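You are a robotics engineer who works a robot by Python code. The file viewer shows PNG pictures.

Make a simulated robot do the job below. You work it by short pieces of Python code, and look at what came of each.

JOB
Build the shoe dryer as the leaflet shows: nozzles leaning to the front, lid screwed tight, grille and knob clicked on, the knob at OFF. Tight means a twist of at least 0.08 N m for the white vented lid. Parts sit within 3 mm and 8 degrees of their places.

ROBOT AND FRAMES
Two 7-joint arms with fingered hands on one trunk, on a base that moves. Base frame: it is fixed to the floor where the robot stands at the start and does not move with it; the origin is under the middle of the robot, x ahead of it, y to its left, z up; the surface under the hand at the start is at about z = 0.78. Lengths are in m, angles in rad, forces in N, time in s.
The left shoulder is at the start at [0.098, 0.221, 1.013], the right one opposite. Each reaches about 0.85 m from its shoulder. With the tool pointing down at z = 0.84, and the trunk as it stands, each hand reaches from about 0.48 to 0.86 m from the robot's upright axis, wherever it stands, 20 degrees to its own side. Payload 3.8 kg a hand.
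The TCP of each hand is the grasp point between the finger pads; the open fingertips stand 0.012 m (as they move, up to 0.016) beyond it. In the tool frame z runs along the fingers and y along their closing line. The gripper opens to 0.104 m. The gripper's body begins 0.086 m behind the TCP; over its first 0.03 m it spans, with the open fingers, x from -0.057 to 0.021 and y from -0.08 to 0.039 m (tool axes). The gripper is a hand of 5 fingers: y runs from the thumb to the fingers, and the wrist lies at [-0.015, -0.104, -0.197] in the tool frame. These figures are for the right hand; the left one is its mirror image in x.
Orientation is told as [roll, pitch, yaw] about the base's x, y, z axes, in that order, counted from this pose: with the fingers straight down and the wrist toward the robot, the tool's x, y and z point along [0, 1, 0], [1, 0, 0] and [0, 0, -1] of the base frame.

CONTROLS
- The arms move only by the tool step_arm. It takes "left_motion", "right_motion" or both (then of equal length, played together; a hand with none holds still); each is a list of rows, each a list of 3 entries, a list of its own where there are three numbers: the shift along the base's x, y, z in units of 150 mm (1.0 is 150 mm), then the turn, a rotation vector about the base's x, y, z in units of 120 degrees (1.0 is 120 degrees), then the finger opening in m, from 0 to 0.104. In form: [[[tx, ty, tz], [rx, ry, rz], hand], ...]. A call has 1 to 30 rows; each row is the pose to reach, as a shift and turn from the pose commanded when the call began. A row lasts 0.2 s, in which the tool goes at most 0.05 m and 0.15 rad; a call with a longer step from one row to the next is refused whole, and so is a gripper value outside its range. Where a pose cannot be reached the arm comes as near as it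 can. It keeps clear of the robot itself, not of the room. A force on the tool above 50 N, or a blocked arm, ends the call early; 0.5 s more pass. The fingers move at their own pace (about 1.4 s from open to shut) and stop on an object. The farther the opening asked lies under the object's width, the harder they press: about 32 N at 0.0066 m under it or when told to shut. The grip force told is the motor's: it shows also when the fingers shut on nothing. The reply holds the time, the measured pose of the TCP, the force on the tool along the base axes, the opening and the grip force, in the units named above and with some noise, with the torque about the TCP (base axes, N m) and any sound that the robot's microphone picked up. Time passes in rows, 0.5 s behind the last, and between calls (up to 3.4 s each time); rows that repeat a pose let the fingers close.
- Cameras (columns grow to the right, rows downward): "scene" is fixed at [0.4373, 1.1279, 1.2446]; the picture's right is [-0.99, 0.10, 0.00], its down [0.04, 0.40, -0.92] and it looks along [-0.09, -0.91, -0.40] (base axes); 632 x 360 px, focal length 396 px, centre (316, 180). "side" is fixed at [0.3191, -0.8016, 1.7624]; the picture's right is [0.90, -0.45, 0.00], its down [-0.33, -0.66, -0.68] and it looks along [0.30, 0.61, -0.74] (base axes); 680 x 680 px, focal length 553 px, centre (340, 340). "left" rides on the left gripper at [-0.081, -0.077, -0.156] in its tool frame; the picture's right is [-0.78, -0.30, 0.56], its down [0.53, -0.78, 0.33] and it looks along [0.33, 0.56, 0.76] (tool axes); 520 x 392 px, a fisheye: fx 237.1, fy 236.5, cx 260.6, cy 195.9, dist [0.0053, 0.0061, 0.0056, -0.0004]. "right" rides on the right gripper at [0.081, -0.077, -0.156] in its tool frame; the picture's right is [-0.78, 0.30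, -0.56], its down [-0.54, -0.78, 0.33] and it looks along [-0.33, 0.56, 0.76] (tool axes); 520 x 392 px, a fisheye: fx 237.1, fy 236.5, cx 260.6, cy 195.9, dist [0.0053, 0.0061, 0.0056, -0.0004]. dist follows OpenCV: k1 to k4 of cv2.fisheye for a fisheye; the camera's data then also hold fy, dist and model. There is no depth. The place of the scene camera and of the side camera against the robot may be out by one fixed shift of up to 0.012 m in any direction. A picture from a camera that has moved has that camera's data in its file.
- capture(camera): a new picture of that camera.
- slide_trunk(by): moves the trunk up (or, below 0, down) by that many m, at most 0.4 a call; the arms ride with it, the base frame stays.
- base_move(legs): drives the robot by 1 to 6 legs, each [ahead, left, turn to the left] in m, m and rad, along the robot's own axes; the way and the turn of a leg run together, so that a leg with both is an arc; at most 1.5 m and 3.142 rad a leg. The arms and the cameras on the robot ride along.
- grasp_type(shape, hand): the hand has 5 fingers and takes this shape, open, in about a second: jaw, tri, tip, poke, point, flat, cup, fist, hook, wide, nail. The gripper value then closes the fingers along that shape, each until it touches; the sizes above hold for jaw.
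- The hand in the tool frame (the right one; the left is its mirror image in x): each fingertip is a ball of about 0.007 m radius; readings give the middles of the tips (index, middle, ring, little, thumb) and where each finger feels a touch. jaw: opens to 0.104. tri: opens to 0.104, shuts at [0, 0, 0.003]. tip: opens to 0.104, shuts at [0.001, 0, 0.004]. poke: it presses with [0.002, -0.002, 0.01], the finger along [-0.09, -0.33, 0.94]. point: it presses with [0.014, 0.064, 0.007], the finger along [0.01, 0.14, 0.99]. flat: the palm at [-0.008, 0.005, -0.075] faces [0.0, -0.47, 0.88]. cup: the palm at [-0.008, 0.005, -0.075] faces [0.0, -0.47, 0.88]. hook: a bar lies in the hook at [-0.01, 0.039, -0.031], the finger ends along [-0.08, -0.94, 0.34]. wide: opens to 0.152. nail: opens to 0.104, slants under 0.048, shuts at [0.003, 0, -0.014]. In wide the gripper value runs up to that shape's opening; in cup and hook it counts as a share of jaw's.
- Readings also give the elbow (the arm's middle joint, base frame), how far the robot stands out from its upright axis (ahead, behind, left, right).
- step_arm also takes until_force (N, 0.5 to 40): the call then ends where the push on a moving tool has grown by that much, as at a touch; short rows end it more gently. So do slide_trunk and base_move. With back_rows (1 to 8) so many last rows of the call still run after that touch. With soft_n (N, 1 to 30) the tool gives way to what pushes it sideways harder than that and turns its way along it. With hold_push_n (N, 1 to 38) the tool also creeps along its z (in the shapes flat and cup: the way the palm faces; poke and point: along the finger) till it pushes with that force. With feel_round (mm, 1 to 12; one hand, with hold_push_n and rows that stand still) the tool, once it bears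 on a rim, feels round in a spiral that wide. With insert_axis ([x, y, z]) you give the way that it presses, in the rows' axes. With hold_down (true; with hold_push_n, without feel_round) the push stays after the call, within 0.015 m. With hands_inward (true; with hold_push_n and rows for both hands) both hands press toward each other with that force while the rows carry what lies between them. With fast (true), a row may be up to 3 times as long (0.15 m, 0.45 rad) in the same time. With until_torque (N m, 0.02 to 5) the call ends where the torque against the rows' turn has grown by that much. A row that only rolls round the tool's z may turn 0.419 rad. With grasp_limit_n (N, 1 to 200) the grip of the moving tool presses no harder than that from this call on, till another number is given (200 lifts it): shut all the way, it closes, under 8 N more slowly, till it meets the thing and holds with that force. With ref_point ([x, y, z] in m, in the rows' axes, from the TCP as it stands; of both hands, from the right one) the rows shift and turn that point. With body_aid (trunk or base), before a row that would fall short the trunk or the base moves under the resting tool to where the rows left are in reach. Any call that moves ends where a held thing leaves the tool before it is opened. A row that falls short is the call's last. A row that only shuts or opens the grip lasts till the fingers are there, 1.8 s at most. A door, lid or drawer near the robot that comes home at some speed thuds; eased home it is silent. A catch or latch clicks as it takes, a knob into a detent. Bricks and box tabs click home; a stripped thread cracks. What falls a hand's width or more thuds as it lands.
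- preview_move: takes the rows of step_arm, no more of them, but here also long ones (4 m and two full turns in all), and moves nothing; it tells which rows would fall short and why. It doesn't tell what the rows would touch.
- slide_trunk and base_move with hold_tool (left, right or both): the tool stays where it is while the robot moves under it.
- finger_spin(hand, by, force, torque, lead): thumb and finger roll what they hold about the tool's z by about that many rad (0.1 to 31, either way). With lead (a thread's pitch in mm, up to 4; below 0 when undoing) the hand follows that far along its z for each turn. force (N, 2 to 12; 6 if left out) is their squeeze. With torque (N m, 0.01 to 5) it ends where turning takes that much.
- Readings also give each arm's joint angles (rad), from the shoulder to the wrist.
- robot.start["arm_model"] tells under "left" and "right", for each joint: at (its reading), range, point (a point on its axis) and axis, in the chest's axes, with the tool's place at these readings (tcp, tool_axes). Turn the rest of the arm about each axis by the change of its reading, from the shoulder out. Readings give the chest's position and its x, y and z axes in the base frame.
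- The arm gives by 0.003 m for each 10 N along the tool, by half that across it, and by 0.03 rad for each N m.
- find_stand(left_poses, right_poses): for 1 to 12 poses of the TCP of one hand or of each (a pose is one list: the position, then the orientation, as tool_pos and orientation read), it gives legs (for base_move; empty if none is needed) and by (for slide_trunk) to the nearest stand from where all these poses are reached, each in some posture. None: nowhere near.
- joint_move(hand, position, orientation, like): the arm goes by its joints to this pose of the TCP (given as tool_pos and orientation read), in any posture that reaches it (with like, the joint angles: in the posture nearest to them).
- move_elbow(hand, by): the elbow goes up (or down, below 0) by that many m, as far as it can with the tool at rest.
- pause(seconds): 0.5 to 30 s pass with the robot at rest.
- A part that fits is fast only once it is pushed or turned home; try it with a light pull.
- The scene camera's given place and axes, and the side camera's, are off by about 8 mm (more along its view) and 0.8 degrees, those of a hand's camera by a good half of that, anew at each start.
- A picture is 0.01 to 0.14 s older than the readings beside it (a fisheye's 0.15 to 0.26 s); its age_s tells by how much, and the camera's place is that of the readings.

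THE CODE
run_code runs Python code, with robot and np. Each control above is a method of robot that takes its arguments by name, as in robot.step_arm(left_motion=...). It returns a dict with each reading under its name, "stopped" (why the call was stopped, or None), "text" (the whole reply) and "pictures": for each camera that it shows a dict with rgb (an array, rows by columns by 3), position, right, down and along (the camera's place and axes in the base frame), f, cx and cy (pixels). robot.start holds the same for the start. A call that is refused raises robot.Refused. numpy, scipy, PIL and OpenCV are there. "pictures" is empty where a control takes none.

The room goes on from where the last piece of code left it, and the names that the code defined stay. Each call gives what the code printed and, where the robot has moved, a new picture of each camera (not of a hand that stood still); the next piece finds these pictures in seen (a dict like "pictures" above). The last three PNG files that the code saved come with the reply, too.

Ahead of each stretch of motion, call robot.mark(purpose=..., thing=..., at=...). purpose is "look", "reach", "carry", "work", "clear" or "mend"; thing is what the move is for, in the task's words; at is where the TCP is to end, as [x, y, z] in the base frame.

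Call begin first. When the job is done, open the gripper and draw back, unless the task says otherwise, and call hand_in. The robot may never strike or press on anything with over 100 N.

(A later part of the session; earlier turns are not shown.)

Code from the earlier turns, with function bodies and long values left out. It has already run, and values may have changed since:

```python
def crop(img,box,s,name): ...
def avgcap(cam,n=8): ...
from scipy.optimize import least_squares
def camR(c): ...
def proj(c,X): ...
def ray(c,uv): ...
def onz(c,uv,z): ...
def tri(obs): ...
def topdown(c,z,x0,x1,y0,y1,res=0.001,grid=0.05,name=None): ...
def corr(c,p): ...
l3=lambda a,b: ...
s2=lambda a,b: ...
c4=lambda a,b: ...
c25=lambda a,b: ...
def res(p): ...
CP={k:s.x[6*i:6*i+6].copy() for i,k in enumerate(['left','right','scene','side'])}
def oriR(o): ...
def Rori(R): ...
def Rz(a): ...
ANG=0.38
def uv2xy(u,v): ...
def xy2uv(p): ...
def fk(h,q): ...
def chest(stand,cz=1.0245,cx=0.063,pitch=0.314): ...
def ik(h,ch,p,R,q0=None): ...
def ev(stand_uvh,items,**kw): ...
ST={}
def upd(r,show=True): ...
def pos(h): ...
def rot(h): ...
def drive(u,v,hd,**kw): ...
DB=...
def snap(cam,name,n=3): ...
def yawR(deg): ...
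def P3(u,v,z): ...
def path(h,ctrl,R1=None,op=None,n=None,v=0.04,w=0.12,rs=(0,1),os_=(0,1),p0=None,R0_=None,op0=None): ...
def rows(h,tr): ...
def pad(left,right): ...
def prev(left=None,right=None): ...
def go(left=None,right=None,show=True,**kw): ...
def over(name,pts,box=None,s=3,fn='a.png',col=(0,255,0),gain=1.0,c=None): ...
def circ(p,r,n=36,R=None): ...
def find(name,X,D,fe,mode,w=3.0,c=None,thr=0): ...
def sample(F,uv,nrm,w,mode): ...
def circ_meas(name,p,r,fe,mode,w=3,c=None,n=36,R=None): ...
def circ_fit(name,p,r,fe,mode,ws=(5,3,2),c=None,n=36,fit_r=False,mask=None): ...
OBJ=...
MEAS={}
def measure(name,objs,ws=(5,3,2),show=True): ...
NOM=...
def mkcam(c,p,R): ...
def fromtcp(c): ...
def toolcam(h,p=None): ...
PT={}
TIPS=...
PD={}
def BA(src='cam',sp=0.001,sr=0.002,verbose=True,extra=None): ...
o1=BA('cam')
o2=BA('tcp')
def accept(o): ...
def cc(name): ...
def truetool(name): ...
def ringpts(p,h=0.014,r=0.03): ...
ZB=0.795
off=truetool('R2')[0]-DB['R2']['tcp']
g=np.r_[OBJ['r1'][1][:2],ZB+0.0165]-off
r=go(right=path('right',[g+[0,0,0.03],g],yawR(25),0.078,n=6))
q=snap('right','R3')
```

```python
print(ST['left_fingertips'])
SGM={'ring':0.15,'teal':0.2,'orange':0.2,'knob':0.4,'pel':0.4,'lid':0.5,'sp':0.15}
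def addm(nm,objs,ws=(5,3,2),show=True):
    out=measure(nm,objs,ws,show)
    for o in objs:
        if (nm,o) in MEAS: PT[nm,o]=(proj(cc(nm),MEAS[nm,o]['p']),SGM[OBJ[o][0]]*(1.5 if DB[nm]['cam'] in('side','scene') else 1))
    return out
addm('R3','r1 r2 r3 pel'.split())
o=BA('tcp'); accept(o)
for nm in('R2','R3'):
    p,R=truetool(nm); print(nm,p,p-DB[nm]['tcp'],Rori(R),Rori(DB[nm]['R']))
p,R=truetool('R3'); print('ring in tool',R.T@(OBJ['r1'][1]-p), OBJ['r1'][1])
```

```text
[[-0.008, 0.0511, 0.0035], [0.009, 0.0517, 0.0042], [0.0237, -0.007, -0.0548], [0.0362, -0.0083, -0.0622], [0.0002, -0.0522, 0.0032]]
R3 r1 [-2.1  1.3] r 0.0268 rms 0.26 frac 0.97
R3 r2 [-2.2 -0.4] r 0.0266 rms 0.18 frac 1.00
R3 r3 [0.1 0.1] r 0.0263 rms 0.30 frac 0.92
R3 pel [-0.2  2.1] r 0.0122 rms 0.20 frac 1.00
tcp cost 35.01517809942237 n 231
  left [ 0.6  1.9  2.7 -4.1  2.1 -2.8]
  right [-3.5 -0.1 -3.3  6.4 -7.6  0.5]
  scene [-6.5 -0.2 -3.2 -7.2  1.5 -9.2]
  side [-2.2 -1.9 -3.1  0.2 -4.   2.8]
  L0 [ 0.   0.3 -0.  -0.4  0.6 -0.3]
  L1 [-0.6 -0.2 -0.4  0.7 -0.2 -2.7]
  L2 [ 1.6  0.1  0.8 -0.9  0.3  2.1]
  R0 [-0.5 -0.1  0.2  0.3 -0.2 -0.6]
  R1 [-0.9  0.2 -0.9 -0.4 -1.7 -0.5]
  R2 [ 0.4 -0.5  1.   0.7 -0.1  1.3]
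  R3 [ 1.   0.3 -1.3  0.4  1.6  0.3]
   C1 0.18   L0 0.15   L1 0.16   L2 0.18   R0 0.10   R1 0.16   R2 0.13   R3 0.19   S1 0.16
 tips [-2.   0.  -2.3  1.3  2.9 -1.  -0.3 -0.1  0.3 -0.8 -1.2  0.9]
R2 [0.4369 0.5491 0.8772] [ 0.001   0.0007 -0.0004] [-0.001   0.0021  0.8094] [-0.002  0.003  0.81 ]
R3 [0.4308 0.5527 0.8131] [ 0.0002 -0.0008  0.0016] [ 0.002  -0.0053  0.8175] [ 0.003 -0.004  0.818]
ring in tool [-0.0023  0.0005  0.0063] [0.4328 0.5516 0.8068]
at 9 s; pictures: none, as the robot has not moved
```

```python
p,R=truetool('R3'); d=OBJ['r1'][1]-p; d[2]=0; p0=pos('right'); Rr=rot('right')
tr=[(p0+d*min(1,(i+1)/2)-[0,0,0.002*(i+1)],Rr,0.072) for i in range(8)]
robot.mark(purpose='reach',thing='grey ring',at=list(map(float,p0+d-[0,0,0.008])))
r=go(right=tr,until_force=2.5); print(r['right_fingertips'])
q=snap('right','R4'); snap('scene','C4')
addm('R4','r1 r2 r3 pel'.split())
o=BA('tcp'); accept(o)
for nm in('R3','R4'):
    p,R=truetool(nm); print(nm,p,p-DB[nm]['tcp'],Rori(R),Rori(DB[nm]['R']))
print('ring in tool',R.T@(OBJ['r1'][1]-p), OBJ['r1'][1])
over('C4',[p+q['tips']@R.T],box=(220,220,340,310),s=10,fn='b.png',gain=1.2)
```

```text
t 11.0 stopped: stopped in row 8 (right hand): the force on the tool changed by as much as was asked; the commanded pose now lies on the row's line, as far along as the tool got | base [-0.1019, 0.1669, 0.66]
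   left [0.2013, 0.7896, 0.9596] [-0.001, -0.003, 0.553] F [0.1, 0.4, -0.4] T [0.01, 0.0, 0.02] op 0.0891 g 0.0 elb [0.05 0.71] 1.11
   right [0.4339, 0.5519, 0.8019] [0.003, -0.005, 0.818] F [-0.5, -0.1, 0.8] T [0.01, -0.03, 0.01] op 0.0708 g 0.1 elb [ 0.42 -0.02] 1.01
   >> ['right_touch: [-, [-0.0129, 0.0438, 0.0119], -, -, -]', "right joints allow a turn about the tool's z of: [1.745, -0.524]", "stopped in row 8 (right hand): the force on the tool changed by as much as was asked; the commanded pose now lies on the row's line, as far along as the tool got"]
   err right [ 1.2 -0.5  6.4] [ 0.04 -0.04  0.  ]
[[0.0091, 0.0424, 0.0042], [-0.0086, 0.0433, 0.0041], [-0.0248, -0.0076, -0.0553], [-0.0369, -0.0083, -0.0611], [-0.0004, -0.0437, 0.0031]]
R4 r1 [-0.6  0.9] r 0.0272 rms 0.35 frac 0.97
R4 r2 [-0.7  0.3] r 0.0270 rms 0.15 frac 1.00
R4 r3 [-1.1  0.4] r 0.0272 rms 0.33 frac 0.83
R4 pel [0.3 0.6] r 0.0124 rms 0.17 frac 1.00
tcp cost 43.05374637327721 n 245
  left [ 0.7  2.   2.6 -4.1  1.6 -3. ]
  right [-3.4 -0.  -3.2  6.7 -7.3  0.9]
  scene [-6.6 -0.6 -3.5 -7.7  1.5 -9.6]
  side [-2.1 -2.1 -3.4  0.1 -4.   2.8]
  L0 [ 0.   0.3 -0.  -0.5  0.6 -0.1]
  L1 [-0.5 -0.1 -0.4  0.6 -0.1 -2.8]
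  L2 [ 1.6  0.2  0.8 -0.9  0.2  1.9]
  R0 [-0.6 -0.1  0.1  0.3 -0.4 -0.7]
  R1 [-1.   0.2 -0.9 -0.4 -1.9 -0.9]
  R2 [ 0.4 -0.6  0.9  0.9 -0.4  0.8]
  R3 [ 1.   0.1 -1.4  0.5  1.1 -0.3]
  R4 [ 0.3  0.3  0.3 -0.4  1.3  1.7]
   C1 0.19   L0 0.17   L1 0.17   L2 0.18   R0 0.10   R1 0.18   R2 0.15   R3 0.12   R4 0.26   S1 0.15
 tips [-2.1 -0.  -2.4  1.3  2.8 -1.  -0.3 -0.2  0.4 -0.8 -1.3  0.8]
R3 [0.4307 0.5529 0.8132] [ 0.0001 -0.0006  0.0017] [ 0.0021 -0.0049  0.8182] [ 0.003 -0.004  0.818]
R4 [0.4344 0.5514 0.8019] [ 0.0005 -0.0005 -0.    ] [ 0.0028 -0.0059  0.816 ] [ 0.003 -0.005  0.818]
ring in tool [ 0.0014 -0.0008 -0.005 ] [0.4328 0.5518 0.8069]
at 11 s; pictures: scene, right, side, b.png
```

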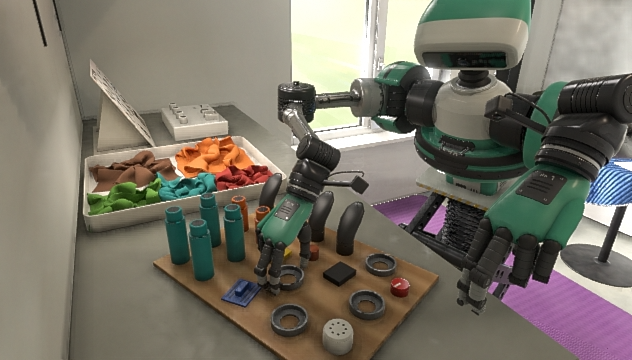

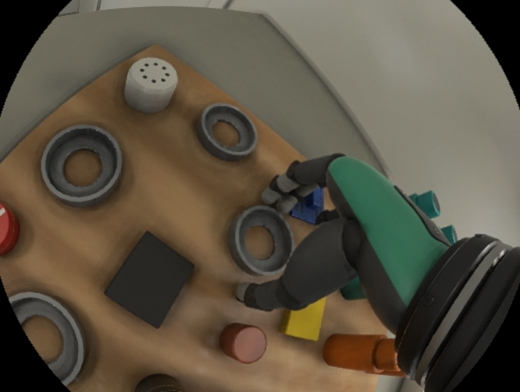

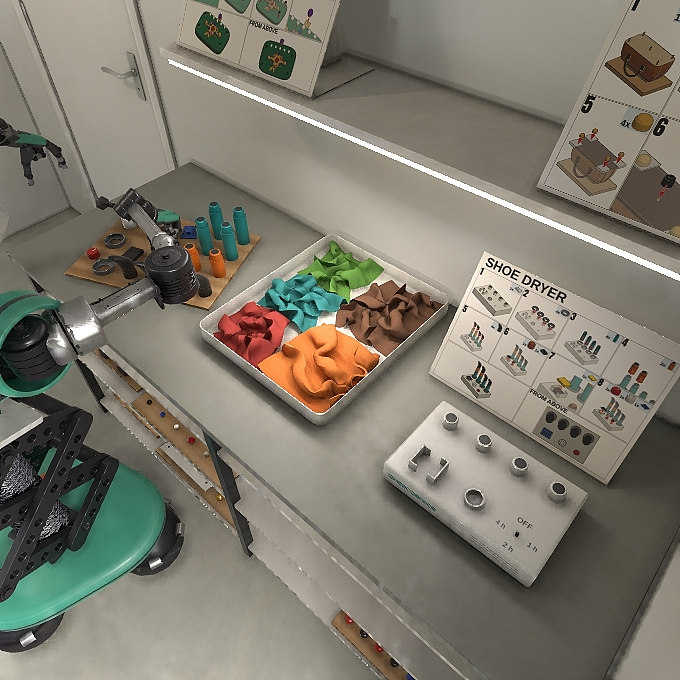

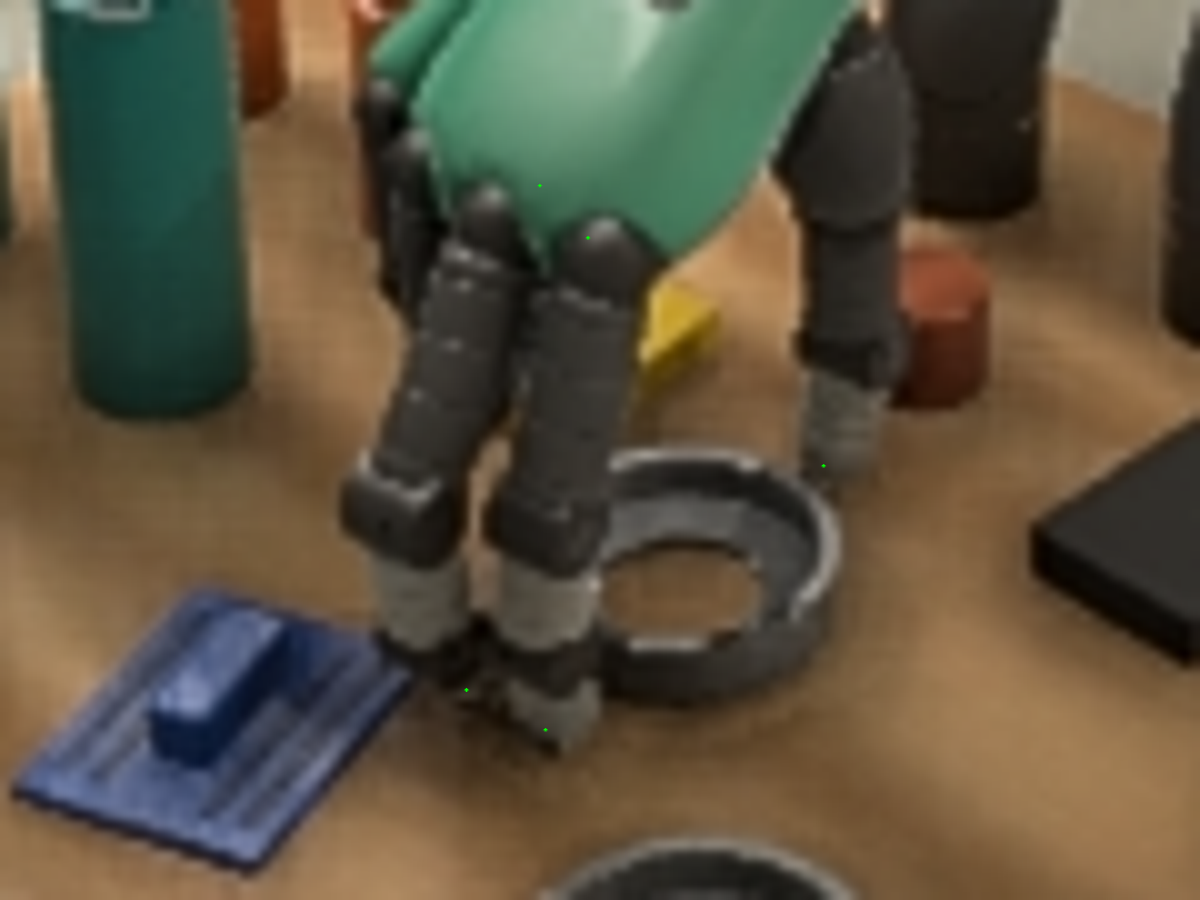

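```python
p0=pos('right'); Rr=rot('right'); d=R@np.array([0.001,0,0])+[0,0,0.0015]
robot.mark(purpose='reach',thing='grey ring',at=list(map(float,p0+d)))
r=go(right=[(p0+d,Rr,0.066),(p0+d,Rr,0.045),(p0+d,Rr,0.045)],grasp_limit_n=14); print(r['right_fingertips'])
q=snap('right','R5'); snap('scene','C5')
TIPF=[('C3','R3',DB['R3']['tips'][4],(220+697/8,200+477/8)),('C3','R3',DB['R3']['tips'][0],(220+450/8,200+703/8)),
      ('C4','R4',DB['R4']['tips'][4],(220+84.0,220+44.5)),('C4','R4',DB['R4']['tips'][0],(220+55.5,220+71.2))]
ZPRI={'r1':(0.803,0.001)}
def BA(sp=0.001,sr=0.002,verbose=True):
    pics=sorted({k[0] for k in PT}); hp=[p for p in pics if DB[p]['cam'] in('left','right')]; objs=sorted({k[1] for k in PT})
    ks=['left','right','scene','side']; base={p:(fromtcp(DB[p]) if p in hp else DB[p]) for p in pics}
    by={p:[o for o in objs if (p,o) in PT] for p in pics}; oi={o:i for i,o in enumerate(objs)}
    UV={p:np.array([PT[p,o][0] for o in by[p]]) for p in pics}; SG={p:np.array([PT[p,o][1] for o in by[p]])[:,None] for p in pics}
    def un(x): return dict(zip(ks,x[:24].reshape(4,6))),dict(zip(hp,x[24:24+6*len(hp)].reshape(-1,6))),x[24+6*len(hp):].reshape(-1,3)
    def f(x):
        cp,pd,X=un(x); r=[]; cs={}
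        for p in pics:
            c=cs[p]=corr(base[p],cp[DB[p]['cam']]+pd.get(p,0)); r.append(((proj(c,X[[oi[o] for o in by[p]]])-UV[p])/SG[p]).ravel())
        tc={h:toolcam(h,cp[h]) for h in('left','right')}
        for h,t,uv in TIPS: r.append((proj(tc[h],t)-uv)/1.5)
        for fp,hp_,t,uv in TIPF:
            c=cs[hp_]; T=tc[c['cam']]; w=c['position']+camR(c)@camR(T).T@(t-T['position']); r.append((proj(corr(DB[fp],cp[DB[fp]['cam']]),w)-uv)/0.8)
        for k in ks: r.append(cp[k]/(np.array([.003]*3+[.005]*3) if k in('left','right') else np.array([.008]*3+[.009]*3)))
        for p in hp: r.append(pd[p]/np.array([sp]*3+[sr]*3))
        for ty in {OBJ[o][0] for o in objs}:
            z=np.array([X[oi[o],2] for o in objs if OBJ[o][0]==ty]); r.append((z-z.mean())/0.0002)
        for o,(z,sg) in ZPRI.items(): r.append([(X[oi[o],2]-z)/sg])
        return np.concatenate(r)
    x0=np.r_[np.concatenate([CP[k] for k in ks]),np.concatenate([PD.get(p,np.zeros(6)) for p in hp]),np.array([OBJ[o][1] for o in objs]).ravel()]
    s=least_squares(f,x0,loss='soft_l1',f_scale=2,x_scale=0.001,max_nfev=25); cp,pd,X=un(s.x)
    if verbose:
        print('cost %.1f'%s.cost,'n',len(s.fun))
        for k in ks: print(' ',k,np.round(cp[k]*1000,1))
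        i=0
        for p in pics:
            n=2*len(by[p]); e=np.sqrt(np.mean((s.fun[i:i+n].reshape(-1,2)*SG[p])**2)); i+=n
            if verbose>1 or e>0.3: print('  ',p,'%.2f'%e,np.round(pd[p]*1000,1) if p in pd else '')
        print(' tips',np.round(s.fun[i:i+2*len(TIPS)]*1.5,1),np.round(s.fun[i+2*len(TIPS):i+2*len(TIPS)+2*len(TIPF)]*0.8,1))
    return cp,pd,{o:X[oi[o]] for o in objs}
addm('R5','r2 r3 pel'.split())
o=BA(verbose=2); accept(o); print({k:np.round(v[1],4).tolist() for k,v in OBJ.items()})
p,R=truetool('R5'); f=circ_fit('R5',OBJ['r1'][1],0.0272,'blue','ridge',fit_r=True); print('ring',f['p'],f['r'],f['rms'],f['frac'],'in tool',R.T@(f['p']-p))
over('R5',[f['m'],p+q['tips']@R.T],box=(190,150,350,330),s=6,fn='a.png',gain=1.3)
over('C5',[p+q['tips']@R.T],box=(220,220,340,310),s=10,fn='b.png',gain=1.2)
```

```text
t 12.4 stopped: None | base [-0.1019, 0.1669, 0.66]
   left [0.2014, 0.7897, 0.9596] [-0.001, -0.003, 0.553] F [-0.1, -0.4, 0.3] T [0.03, 0.02, 0.0] op 0.0891 g 0.0 elb [0.05 0.71] 1.11
   right [0.433, 0.5513, 0.8035] [0.003, -0.004, 0.818] F [-0.3, 0.6, 0.7] T [0.0, -0.01, 0.02] op 0.0519 g 13.4 elb [ 0.42 -0.02] 1.02
   >> ['left_mean force: [-0.16, -0.19, 0.04]', 'right_mean force: [0.13, 0.01, 0.56]', 'right_touch: [[0.0084, 0.0297, 0.0038], [-0.0066, 0.0306, 0.0033], -, -, [0.0008, -0.0263, 0.0028]]', "right joints allow a turn about the tool's z of: [1.745, -0.524]"]
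   err right [-0.2 -1.3  0.1] [-0.04  0.04 -0.  ]
[[0.0089, 0.0351, 0.0038], [-0.008, 0.0344, 0.0028], [-0.0252, -0.0069, -0.064], [-0.0361, -0.0081, -0.0688], [0.0011, -0.0307, 0.0034]]
R5 r2 [-0.1 -0.6] r 0.0271 rms 0.14 frac 1.00
R5 r3 [ 0.4 -0.4] r 0.0267 rms 0.33 frac 0.97
R5 pel [ 0.3 -0.5] r 0.0124 rms 0.18 frac 1.00
cost 47.2 n 266
  left [ 0.9  2.   4.6 -3.8  1.7 -3. ]
  right [-3.7  0.4 -0.3  7.5 -6.9  1.4]
  scene [-8.4  1.9 -4.9 -8.   1.4 -9.4]
  side [ 0.3 -0.2 -4.8 -0.1 -3.5  3.1]
   C1 0.19 
   L0 0.16 [ 0.3 -0.1  0.1  0.1  0.9 -0.3]
   L1 0.17 [-0.5 -0.  -0.4  0.5  0.1 -2.5]
   L2 0.19 [ 2.  -0.1  1.1 -0.9  0.   1.9]
   R0 0.10 [-0.5 -0.2  0.1  0.5 -0.4 -0.4]
   R1 0.18 [-1.2  0.3 -1.5 -0.5 -2.3 -1. ]
   R2 0.16 [ 0.4 -0.7  1.   0.7 -0.5  0.7]
   R3 0.10 [ 0.8  0.1 -1.2  0.2  0.9 -0.4]
   R4 0.26 [ 0.2  0.3  0.5 -0.8  1.2  1.6]
   R5 0.11 [-0.3 -0.1 -0.1  1.   0.3  0.3]
   S1 0.15 
 tips [-1.8 -0.4 -2.   1.   2.8  0.3 -0.6 -0.2 -0.1 -0.7 -1.4  1.7] [-0.7 -0.1 -0.1 -0.2 -0.6  0.6  0.3  0.1]
{'r1': [0.4349, 0.5521, 0.8036], 'r2': [0.4364, 0.6569, 0.8036], 'r3': [0.3086, 0.6339, 0.8036], 'r4': [0.2589, 0.5285, 0.8036], 'tA': [0.6389, 0.4708, 0.9001], 'tB': [0.5857, 0.418, 0.9002], 'tC': [0.586, 0.5238, 0.9001], 'tD': [0.5331, 0.4715, 0.9], 'oA': [0.5322, 0.3654, 0.8655], 'oB': [0.4796, 0.4186, 0.8656], 'knob': [0.243, 0.5987, 0.8066], 'pel': [0.3859, 0.4857, 0.8114], 'lid': [0.3671, 0.7029, 0.817]}
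ring [0.435  0.553  0.8036] 0.02727024525726748 0.3596093535135282 0.8055555555555556 in tool [-0.0007  0.0026 -0.0001]
at 12 s; pictures: scene, right, side, a.png, b.png
```

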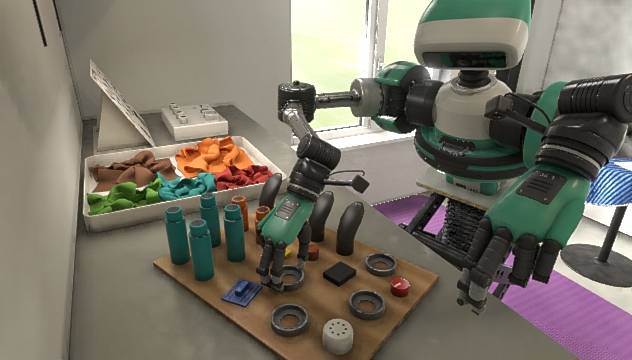

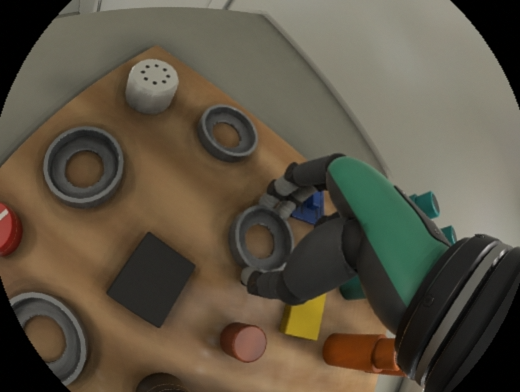

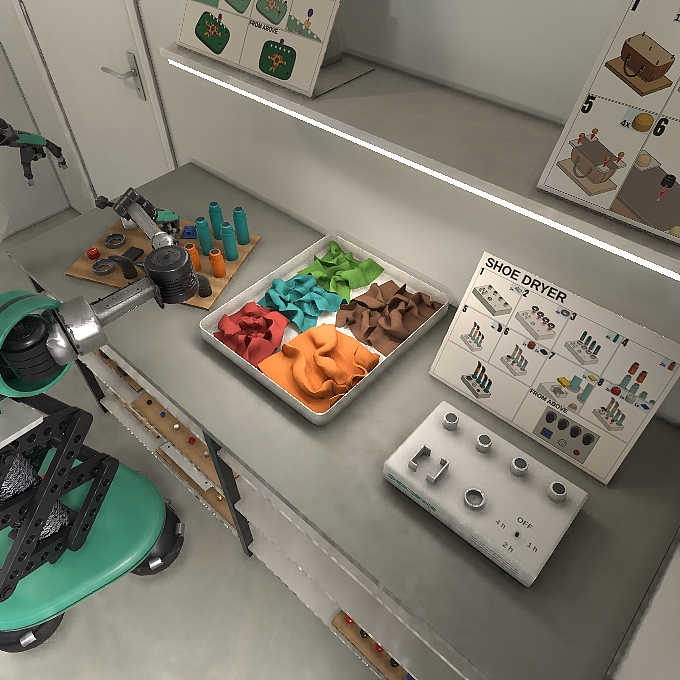

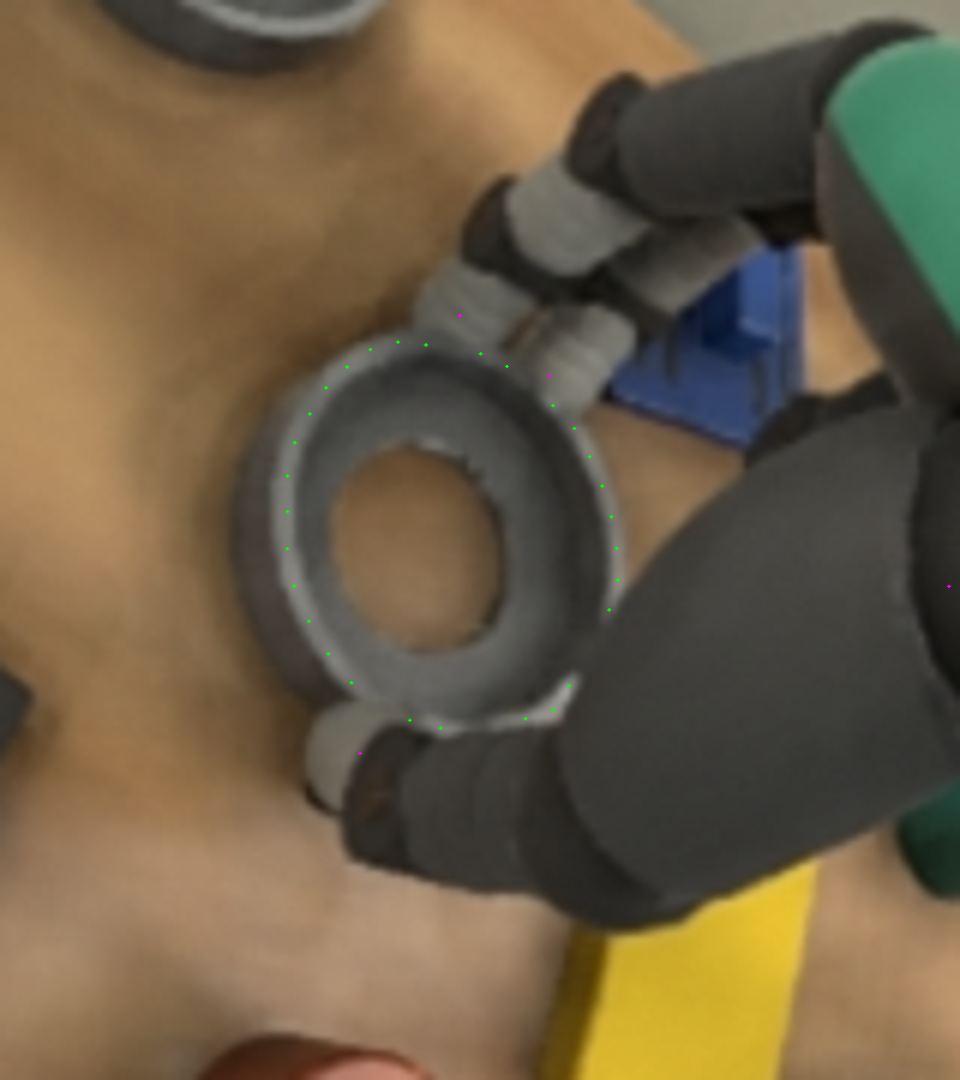

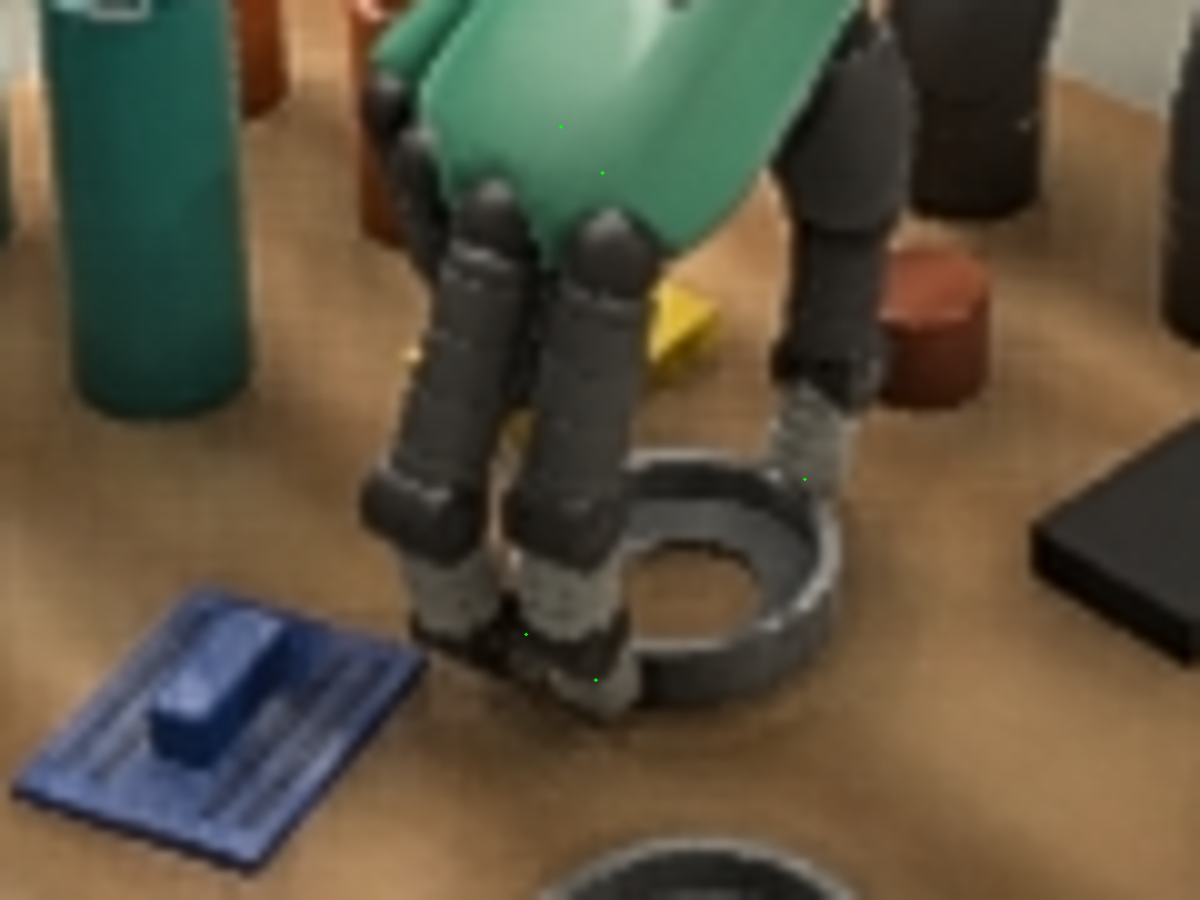

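```python
HELD={'right':dict(p=R.T@(f['p']-p),R=R.T.copy(),m=f['m'].copy())}
def rob2w(x,y,z,st=None):
    st=ST['robot x, y, heading'] if st is None else st; return np.r_[(Rz(st[2])@[x,y,0])[:2]+st[:2],z]
def standxy(s): return np.r_[uv2xy(s[0],s[1]),ANG+np.radians(s[2])]
def via(pw,Rw,stand):
    """pose now that becomes (pw,Rw) once the robot is at stand"""
    a=np.array(ST['robot x, y, heading']); b=standxy(stand); D_=Rz(a[2]-b[2])
    return D_@(np.array(pw)-[b[0],b[1],0])+[a[0],a[1],0],D_@Rw
SD=(-0.03,-0.40,-15); SP=(-0.03,0.2,15)
for tgt in (P3(.614,-.606,.86),P3(.614,-.685,.86),P3(.506,-.633,.85)):
    pw,Rw=via(tgt,yawR(0),SD)
    prev(left=path('left',[[0.31,0.634,0.97],pw+[0,0,0.1],pw],Rw))
ch=(np.array(ST['chest position']),np.array(ST['chest axes']).T)
qa=np.array(ST['left_joint angles']); qb,e,mg,el=ik('left',ch,[0.3086,0.6339,0.92],yawR(-12),np.array([1.7,0.6,-1.3,1.6,1.2,-1.3,0.5])); print(qb,e,mg,el)
for t in np.linspace(0,1,9):
    a,b,pts,_=fk('left',qa+(qb-qa)*t); print(np.round(ch[0]+ch[1]@a,3),np.round(Rori(ch[1]@b),2),np.round(ch[0]+ch[1]@pts[3],2))
```

```text
preview 14 left hand would fall short: row 8, 9, 10, 11, 12, 13, 14 (row 8: joint 2 at its end (1 is at the shoulder); short by 0.021 m and 0.017 rad; the last pose is in reach with the trunk moved by -0.1 m; with body_aid the robot looks for a place from which the rows are in reach)
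left fingertips at the last pose, as now bent (base frame): [[0.489, 0.591, 0.856], [0.475, 0.602, 0.856], [0.428, 0.565, 0.915], [0.418, 0.571, 0.922], [0.42, 0.514, 0.858]]
preview 16 left hand would fall short: row 8, 9, 10, 11, 12, 13, 14, 15, 16 (row 8: joint 2 at its end (1 is at the shoulder); short by 0.017 m and 0.017 rad; the last pose is in reach with the trunk moved by -0.05 m; with body_aid the robot looks for a place from which the rows are in reach)
left fingertips at the last pose, as now bent (base frame): [[0.552, 0.544, 0.856], [0.538, 0.554, 0.856], [0.491, 0.517, 0.915], [0.481, 0.523, 0.922], [0.483, 0.467, 0.858]]
preview 16 left hand would fall short: row 9, 10, 11, 12, 13, 14, 15, 16 (row 9: joint 2 at its end (1 is at the shoulder); short by 0.025 m and 0.017 rad; the last pose is in reach with the trunk moved by -0.1 m; with body_aid the robot looks for a place from which the rows are in reach)
left fingertips at the last pose, as now bent (base frame): [[0.445, 0.489, 0.846], [0.432, 0.499, 0.846], [0.385, 0.462, 0.905], [0.374, 0.469, 0.912], [0.376, 0.412, 0.848]]
[ 1.9014  0.8346 -1.284   1.7786  1.3559 -1.2798  0.4697] 3.3756118074671968e-06 0.7273401248553364 [-0.1054  0.6951  1.0217]
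[0.202 0.79  0.959] [-0.   -0.    0.55] [-0.21  0.68  1.11]
[0.126 0.849 0.965] [-0.01 -0.03  0.73] [-0.27  0.66  1.1 ]
[0.072 0.876 0.946] [-0.09 -0.02  0.85] [-0.3   0.66  1.06]
[0.059 0.876 0.913] [-0.19  0.01  0.89] [-0.31  0.65  1.02]
[0.089 0.854 0.883] [-0.29  0.04  0.83] [-0.3   0.66  0.98]
[0.148 0.811 0.87 ] [-0.34  0.04  0.7 ] [-0.26  0.67  0.96]
[0.215 0.753 0.878] [-0.33  0.02  0.53] [-0.21  0.69  0.95]
[0.272 0.689 0.898] [-0.21 -0.    0.34] [-0.15  0.7   0.98]
[0.309 0.634 0.92 ] [-0.   -0.    0.17] [-0.11  0.7   1.02]
at 12 s; pictures: scene, side
```

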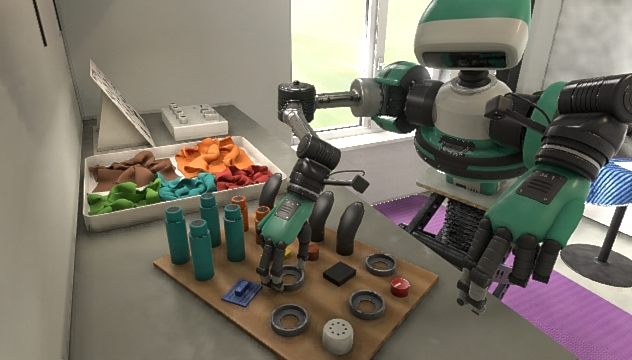

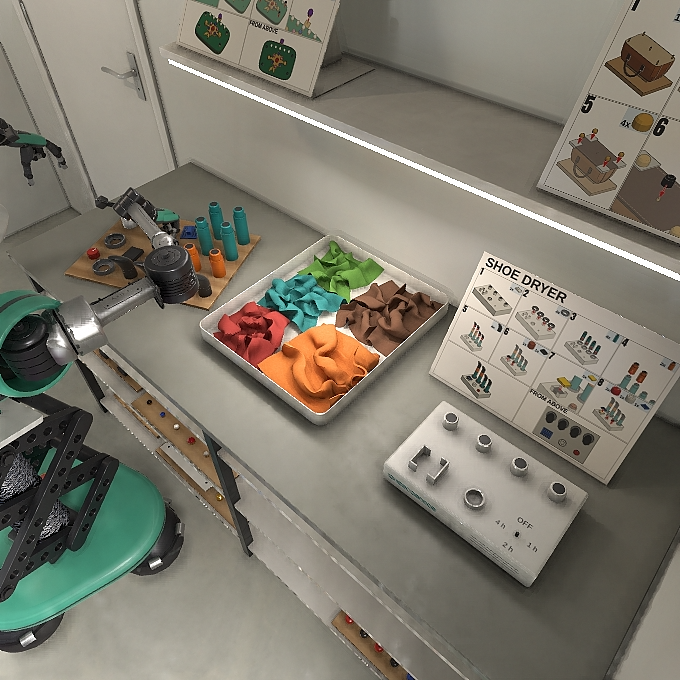

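```python
p0=pos('right'); w=rob2w(0.54,-0.28,0.97)
tR=path('right',[p0+[0,0,0.19],w],oriR([0,0,0.66-0.1]),0.045,rs=(0.25,1),op0=0.045)
robot.mark(purpose='carry',thing='grey ring',at=list(map(float,w)))
r=go(right=tR)
robot.mark(purpose='reach',thing='grey ring',at=[0.3086,0.6339,0.915])
r=upd(robot.joint_move(hand='left',position=[0.3086,0.6339,0.915],orientation=[0,0,float(ANG+np.radians(-12))],like=[float(x) for x in qb])); print(r['left_joint angles'],r['left_fingertips'])
q=snap('right','R6'); q=snap('left','L6')
over('R6',[HELD['right']['m']],box=(190,150,350,330),s=5,fn='a.png',gain=1.2)
out=addm('L6','r3 r4 r2 knob pel lid'.split()); over('L6',out,fn='b.png',gain=1.3)
```

```text
t 15.5 stopped: None | base [-0.1019, 0.1669, 0.66]
   left [0.2013, 0.7894, 0.9599] [-0.001, -0.003, 0.553] F [-0.2, -0.1, -0.2] T [-0.01, -0.02, 0.0] op 0.0891 g 0.1 elb [0.05 0.71] 1.11
   right [0.4949, 0.2759, 0.9718] [0.001, -0.002, 0.568] F [0.4, 0.0, -0.6] T [0.03, 0.02, -0.01] op 0.0516 g 13.8 elb [ 0.3  -0.22] 1.05
   >> ['right_touch: [[0.0078, 0.0304, 0.0038], [-0.0069, 0.0305, 0.0024], -, -, [0.0, -0.0259, 0.0029]]', "right joints allow a turn about the tool's z of: [2.269, -0.524]"]
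   err right [-1.5 -0.9  1.8] [ 0.11 -0.07  0.46]
t 20.0 stopped: None | base [-0.1019, 0.1669, 0.66]
   left [0.3092, 0.633, 0.915] [-0.003, -0.001, 0.17] F [-0.3, 0.6, 0.5] T [0.0, 0.0, 0.0] op 0.0891 g 0.1 elb [0.13 0.63] 1.19
   right [0.4976, 0.2764, 0.971] [-0.001, -0.001, 0.568] F [0.5, 0.9, -0.1] T [0.01, 0.0, -0.01] op 0.0509 g 13.8 elb [ 0.3  -0.22] 1.05
   >> ['right_touch: [[0.0074, 0.0295, 0.0036], [-0.0072, 0.03, 0.0039], -, -, [-0.0001, -0.0263, 0.0031]]']
[-0.354, 2.519, 0.71, 1.784, 1.988, -0.648, 0.4] [[-0.008, 0.0511, 0.0035], [0.009, 0.0517, 0.0042], [0.0237, -0.007, -0.0548], [0.0362, -0.0083, -0.0622], [0.0002, -0.0522, 0.0032]]
L6 r3 [ 0.1 -0.6] r 0.0274 rms 0.20 frac 1.00
L6 r4 [-0.4 -0.4] r 0.0274 rms 0.19 frac 0.97
L6 r2 [ 0.3 -0.3] r 0.0274 rms 0.14 frac 1.00
L6 knob [ 0.1 -0.6] r 0.0146 rms 0.19 frac 0.94
L6 pel [ 0.3 -0.3] r 0.0123 rms 0.17 frac 0.97
L6 lid [1.1 0.8] r 0.0204 rms 0.28 frac 0.72
at 20 s; pictures: scene, right, left, side, a.png, b.png
```

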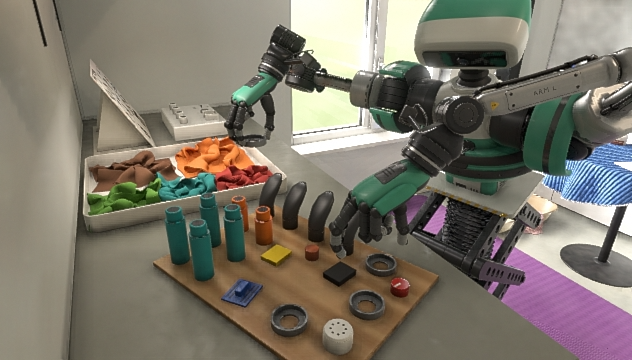

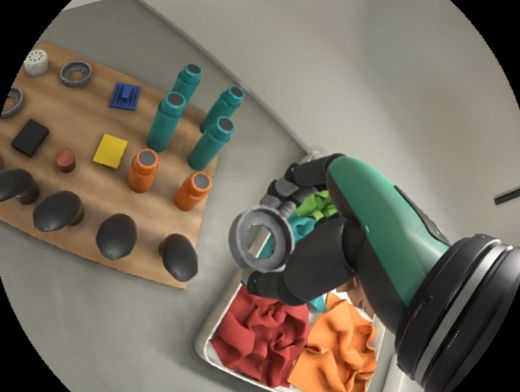

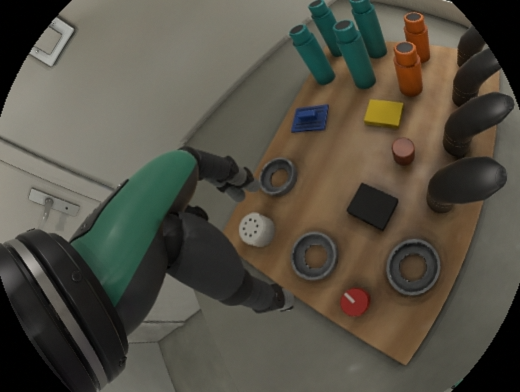

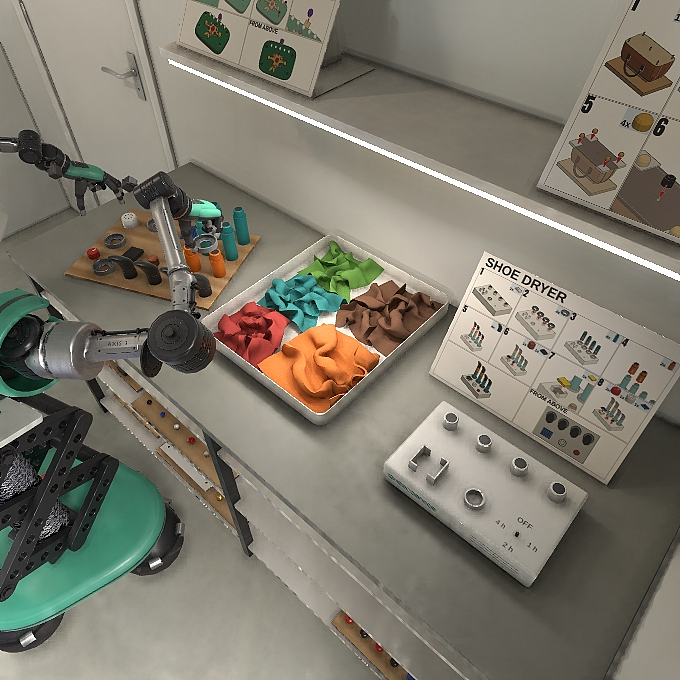

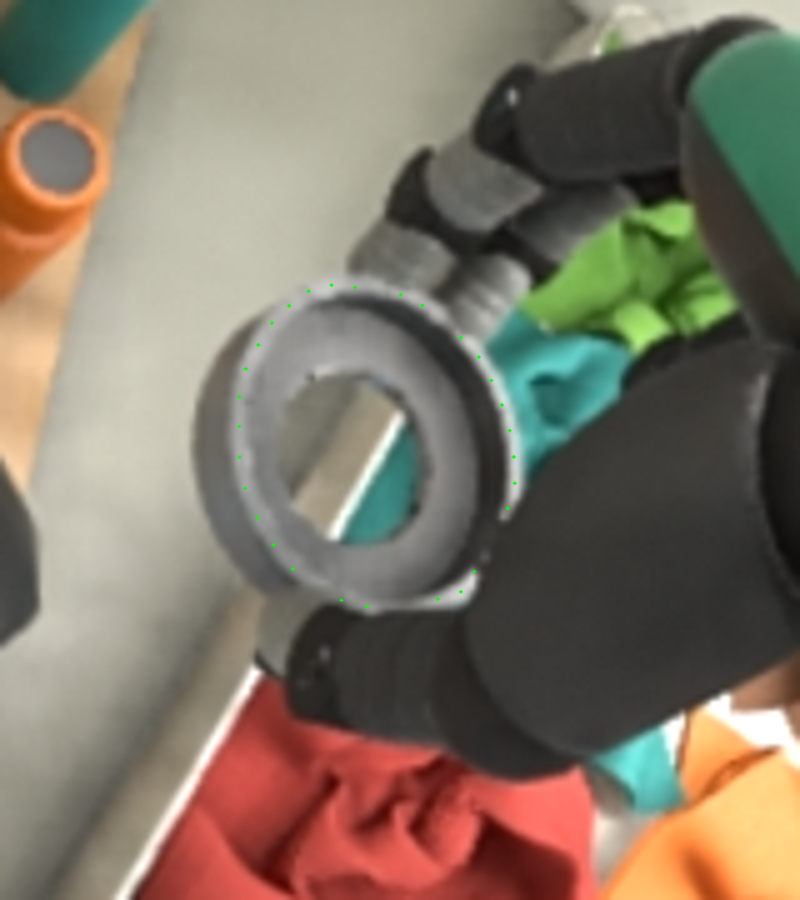

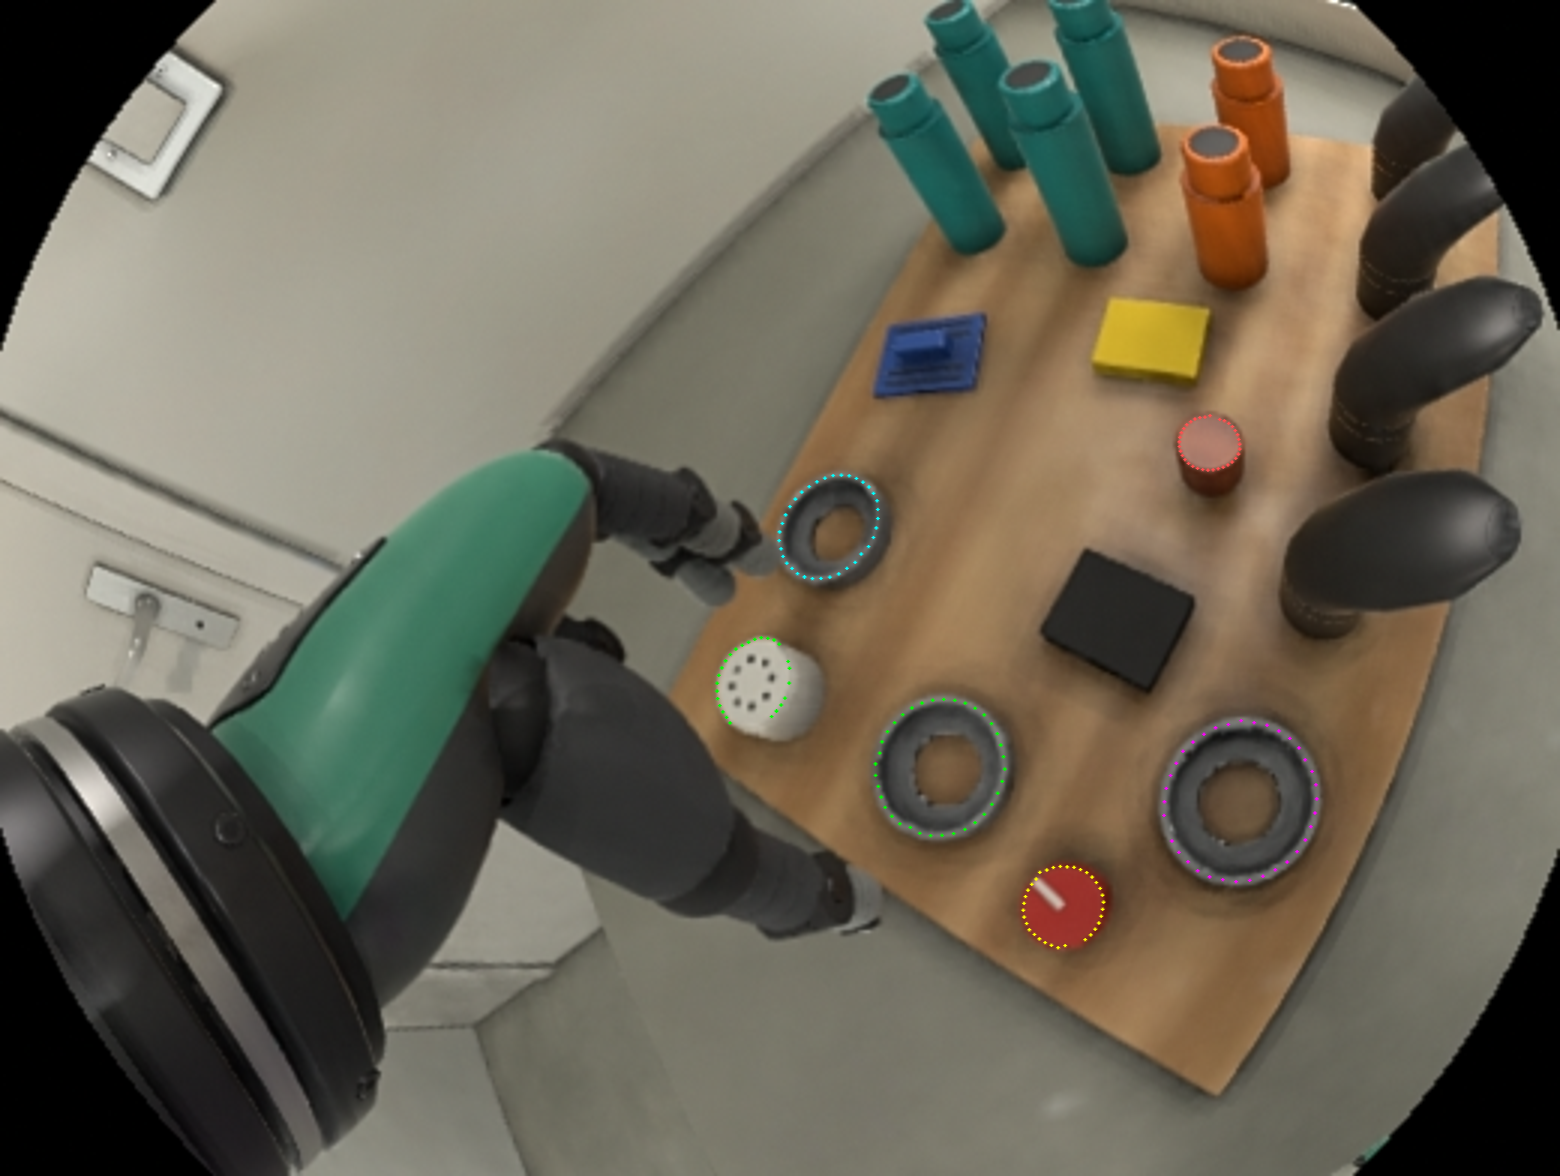

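```python
ZB=0.790
def pnp(nm,objs,sp=0.0015,sr=0.003,ws=(5,3,2),show=True):
    PD.pop(nm,None); out=addm(nm,objs,ws,show=False); objs=[o for o in objs if (nm,o) in PT]
    b=fromtcp(DB[nm]); cp=CP[DB[nm]['cam']]; X=np.array([OBJ[o][1] for o in objs]); U=np.array([PT[nm,o][0] for o in objs]); S=np.array([PT[nm,o][1] for o in objs])[:,None]
    f=lambda x:np.r_[((proj(corr(b,cp+x),X)-U)/np.hypot(S,0.1)).ravel(),x/np.array([sp]*3+[sr]*3)]
    s=least_squares(f,np.zeros(6),x_scale=0.001,loss='soft_l1',f_scale=2); PD[nm]=s.x
    p,R=truetool(nm)
    if show: print(nm,'pd',np.round(s.x*1000,1),'res',dict(zip(objs,np.round(np.linalg.norm(proj(cc(nm),X)-U,axis=1),2).tolist())),'off',np.round((p-DB[nm]['tcp'])*1000,1))
    return p,R
p,R=pnp('L6','r3 r4 r2 knob pel lid tC tD oA oB'.split())
g=np.r_[OBJ['r3'][1][:2],ZB+0.0135]-(p-pos('left'))
tL=path('left',[g+[0,0,0.05],g],yawR(-12),0.074,n=8); prev(left=tL)
ch=(np.array(ST['chest position']),np.array(ST['chest axes']).T)
def jpath(h,qa,qb):
    Ps=np.array([ch[0]+ch[1]@fk(h,qa+(qb-qa)*t)[0] for t in np.linspace(0,1,15)]); a,b=Ps[0],Ps[-1]; u=(b-a)/np.linalg.norm(b-a)
    t=np.clip((Ps-a)@u,0,np.linalg.norm(b-a)); return np.max(np.linalg.norm(Ps-a-t[:,None]*u,axis=1)),min(a[2],b[2])-Ps[:,2].min(),Ps
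for st in [(0.45,0.42,1.0),(0.42,0.42,1.05),(0.48,0.35,1.05),(0.40,0.46,1.0),(0.52,0.3,1.05)]:
    qa,e,mg,el=ik('left',ch,rob2w(*st),oriR([0,0,0.66-0.2]),np.array([-0.4,2.0,1.0,1.8,1.7,-1.1,0.45]))
    for z in (0.93,1.0):
        pw,Rw=via(P3(.614,-.606,z),yawR(-5),SD)
        qb,e2,mg2,el2=ik('left',ch,pw,Rw,np.array([2.0,0.3,-1.6,1.5,1.0,-1.5,1.2]))
        dv,sk,Ps=jpath('left',qa,qb); print(st,np.round(qa,2),z,np.round(qb,2),'dev %.3f sink %.3f'%(dv,sk))
```

```text
L6 pd [-0.1 -0.   0.3 -0.  -0.1  2.2] res {'r3': 0.28, 'r4': 0.48, 'r2': 0.23, 'knob': 0.12, 'pel': 0.07, 'lid': 0.97, 'tC': 0.31, 'tD': 0.26, 'oA': 0.17, 'oB': 0.08} off [ 0.2  0.3 -0.1]
preview 8 every row is in reach
left fingertips at the last pose, as now bent (base frame): [[0.36, 0.635, 0.8], [0.357, 0.652, 0.8], [0.297, 0.657, 0.859], [0.294, 0.668, 0.866], [0.257, 0.626, 0.801]]
(0.45, 0.42, 1.0) [-0.16  1.4   1.16  2.    1.63 -1.61  0.12] 0.93 [ 2.11  0.15 -1.56  1.2   1.16 -1.48  1.23] dev 0.131 sink 0.073
(0.45, 0.42, 1.0) [-0.16  1.4   1.16  2.    1.63 -1.61  0.12] 1.0 [ 2.23  0.09 -1.53  1.06  1.25 -1.53  1.13] dev 0.139 sink 0.123
(0.42, 0.42, 1.05) [-0.12  1.45  1.28  1.96  1.71 -1.75  0.14] 0.93 [ 2.11  0.15 -1.56  1.2   1.16 -1.48  1.23] dev 0.145 sink 0.048
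(0.42, 0.42, 1.05) [-0.12  1.45  1.28  1.96  1.71 -1.75  0.14] 1.0 [ 2.23  0.09 -1.53  1.06  1.25 -1.53  1.13] dev 0.152 sink 0.094
(0.48, 0.35, 1.05) [ 0.59  1.85  0.29  1.95  1.89 -1.35  0.27] 0.93 [ 2.11  0.15 -1.56  1.2   1.16 -1.48  1.23] dev 0.127 sink 0.033
(0.48, 0.35, 1.05) [ 0.59  1.85  0.29  1.95  1.89 -1.35  0.27] 1.0 [ 2.23  0.09 -1.53  1.06  1.25 -1.53  1.13] dev 0.127 sink 0.063
(0.4, 0.46, 1.0) [-0.34  1.26  1.44  2.01  1.67 -1.71 -0.01] 0.93 [ 2.11  0.15 -1.56  1.2   1.16 -1.48  1.23] dev 0.138 sink 0.078
(0.4, 0.46, 1.0) [-0.34  1.26  1.44  2.01  1.67 -1.71 -0.01] 1.0 [ 2.23  0.09 -1.53  1.06  1.25 -1.53  1.13] dev 0.148 sink 0.132
(0.52, 0.3, 1.05) [ 0.06  1.94  0.77  1.9   1.85 -1.3   0.4 ] 0.93 [ 2.11  0.15 -1.56  1.2   1.16 -1.48  1.23] dev 0.183 sink 0.065
(0.52, 0.3, 1.05) [ 0.06  1.94  0.77  1.9   1.85 -1.3   0.4 ] 1.0 [ 2.23  0.09 -1.53  1.06  1.25 -1.53  1.13] dev 0.174 sink 0.101
at 20 s; pictures: scene, side
```

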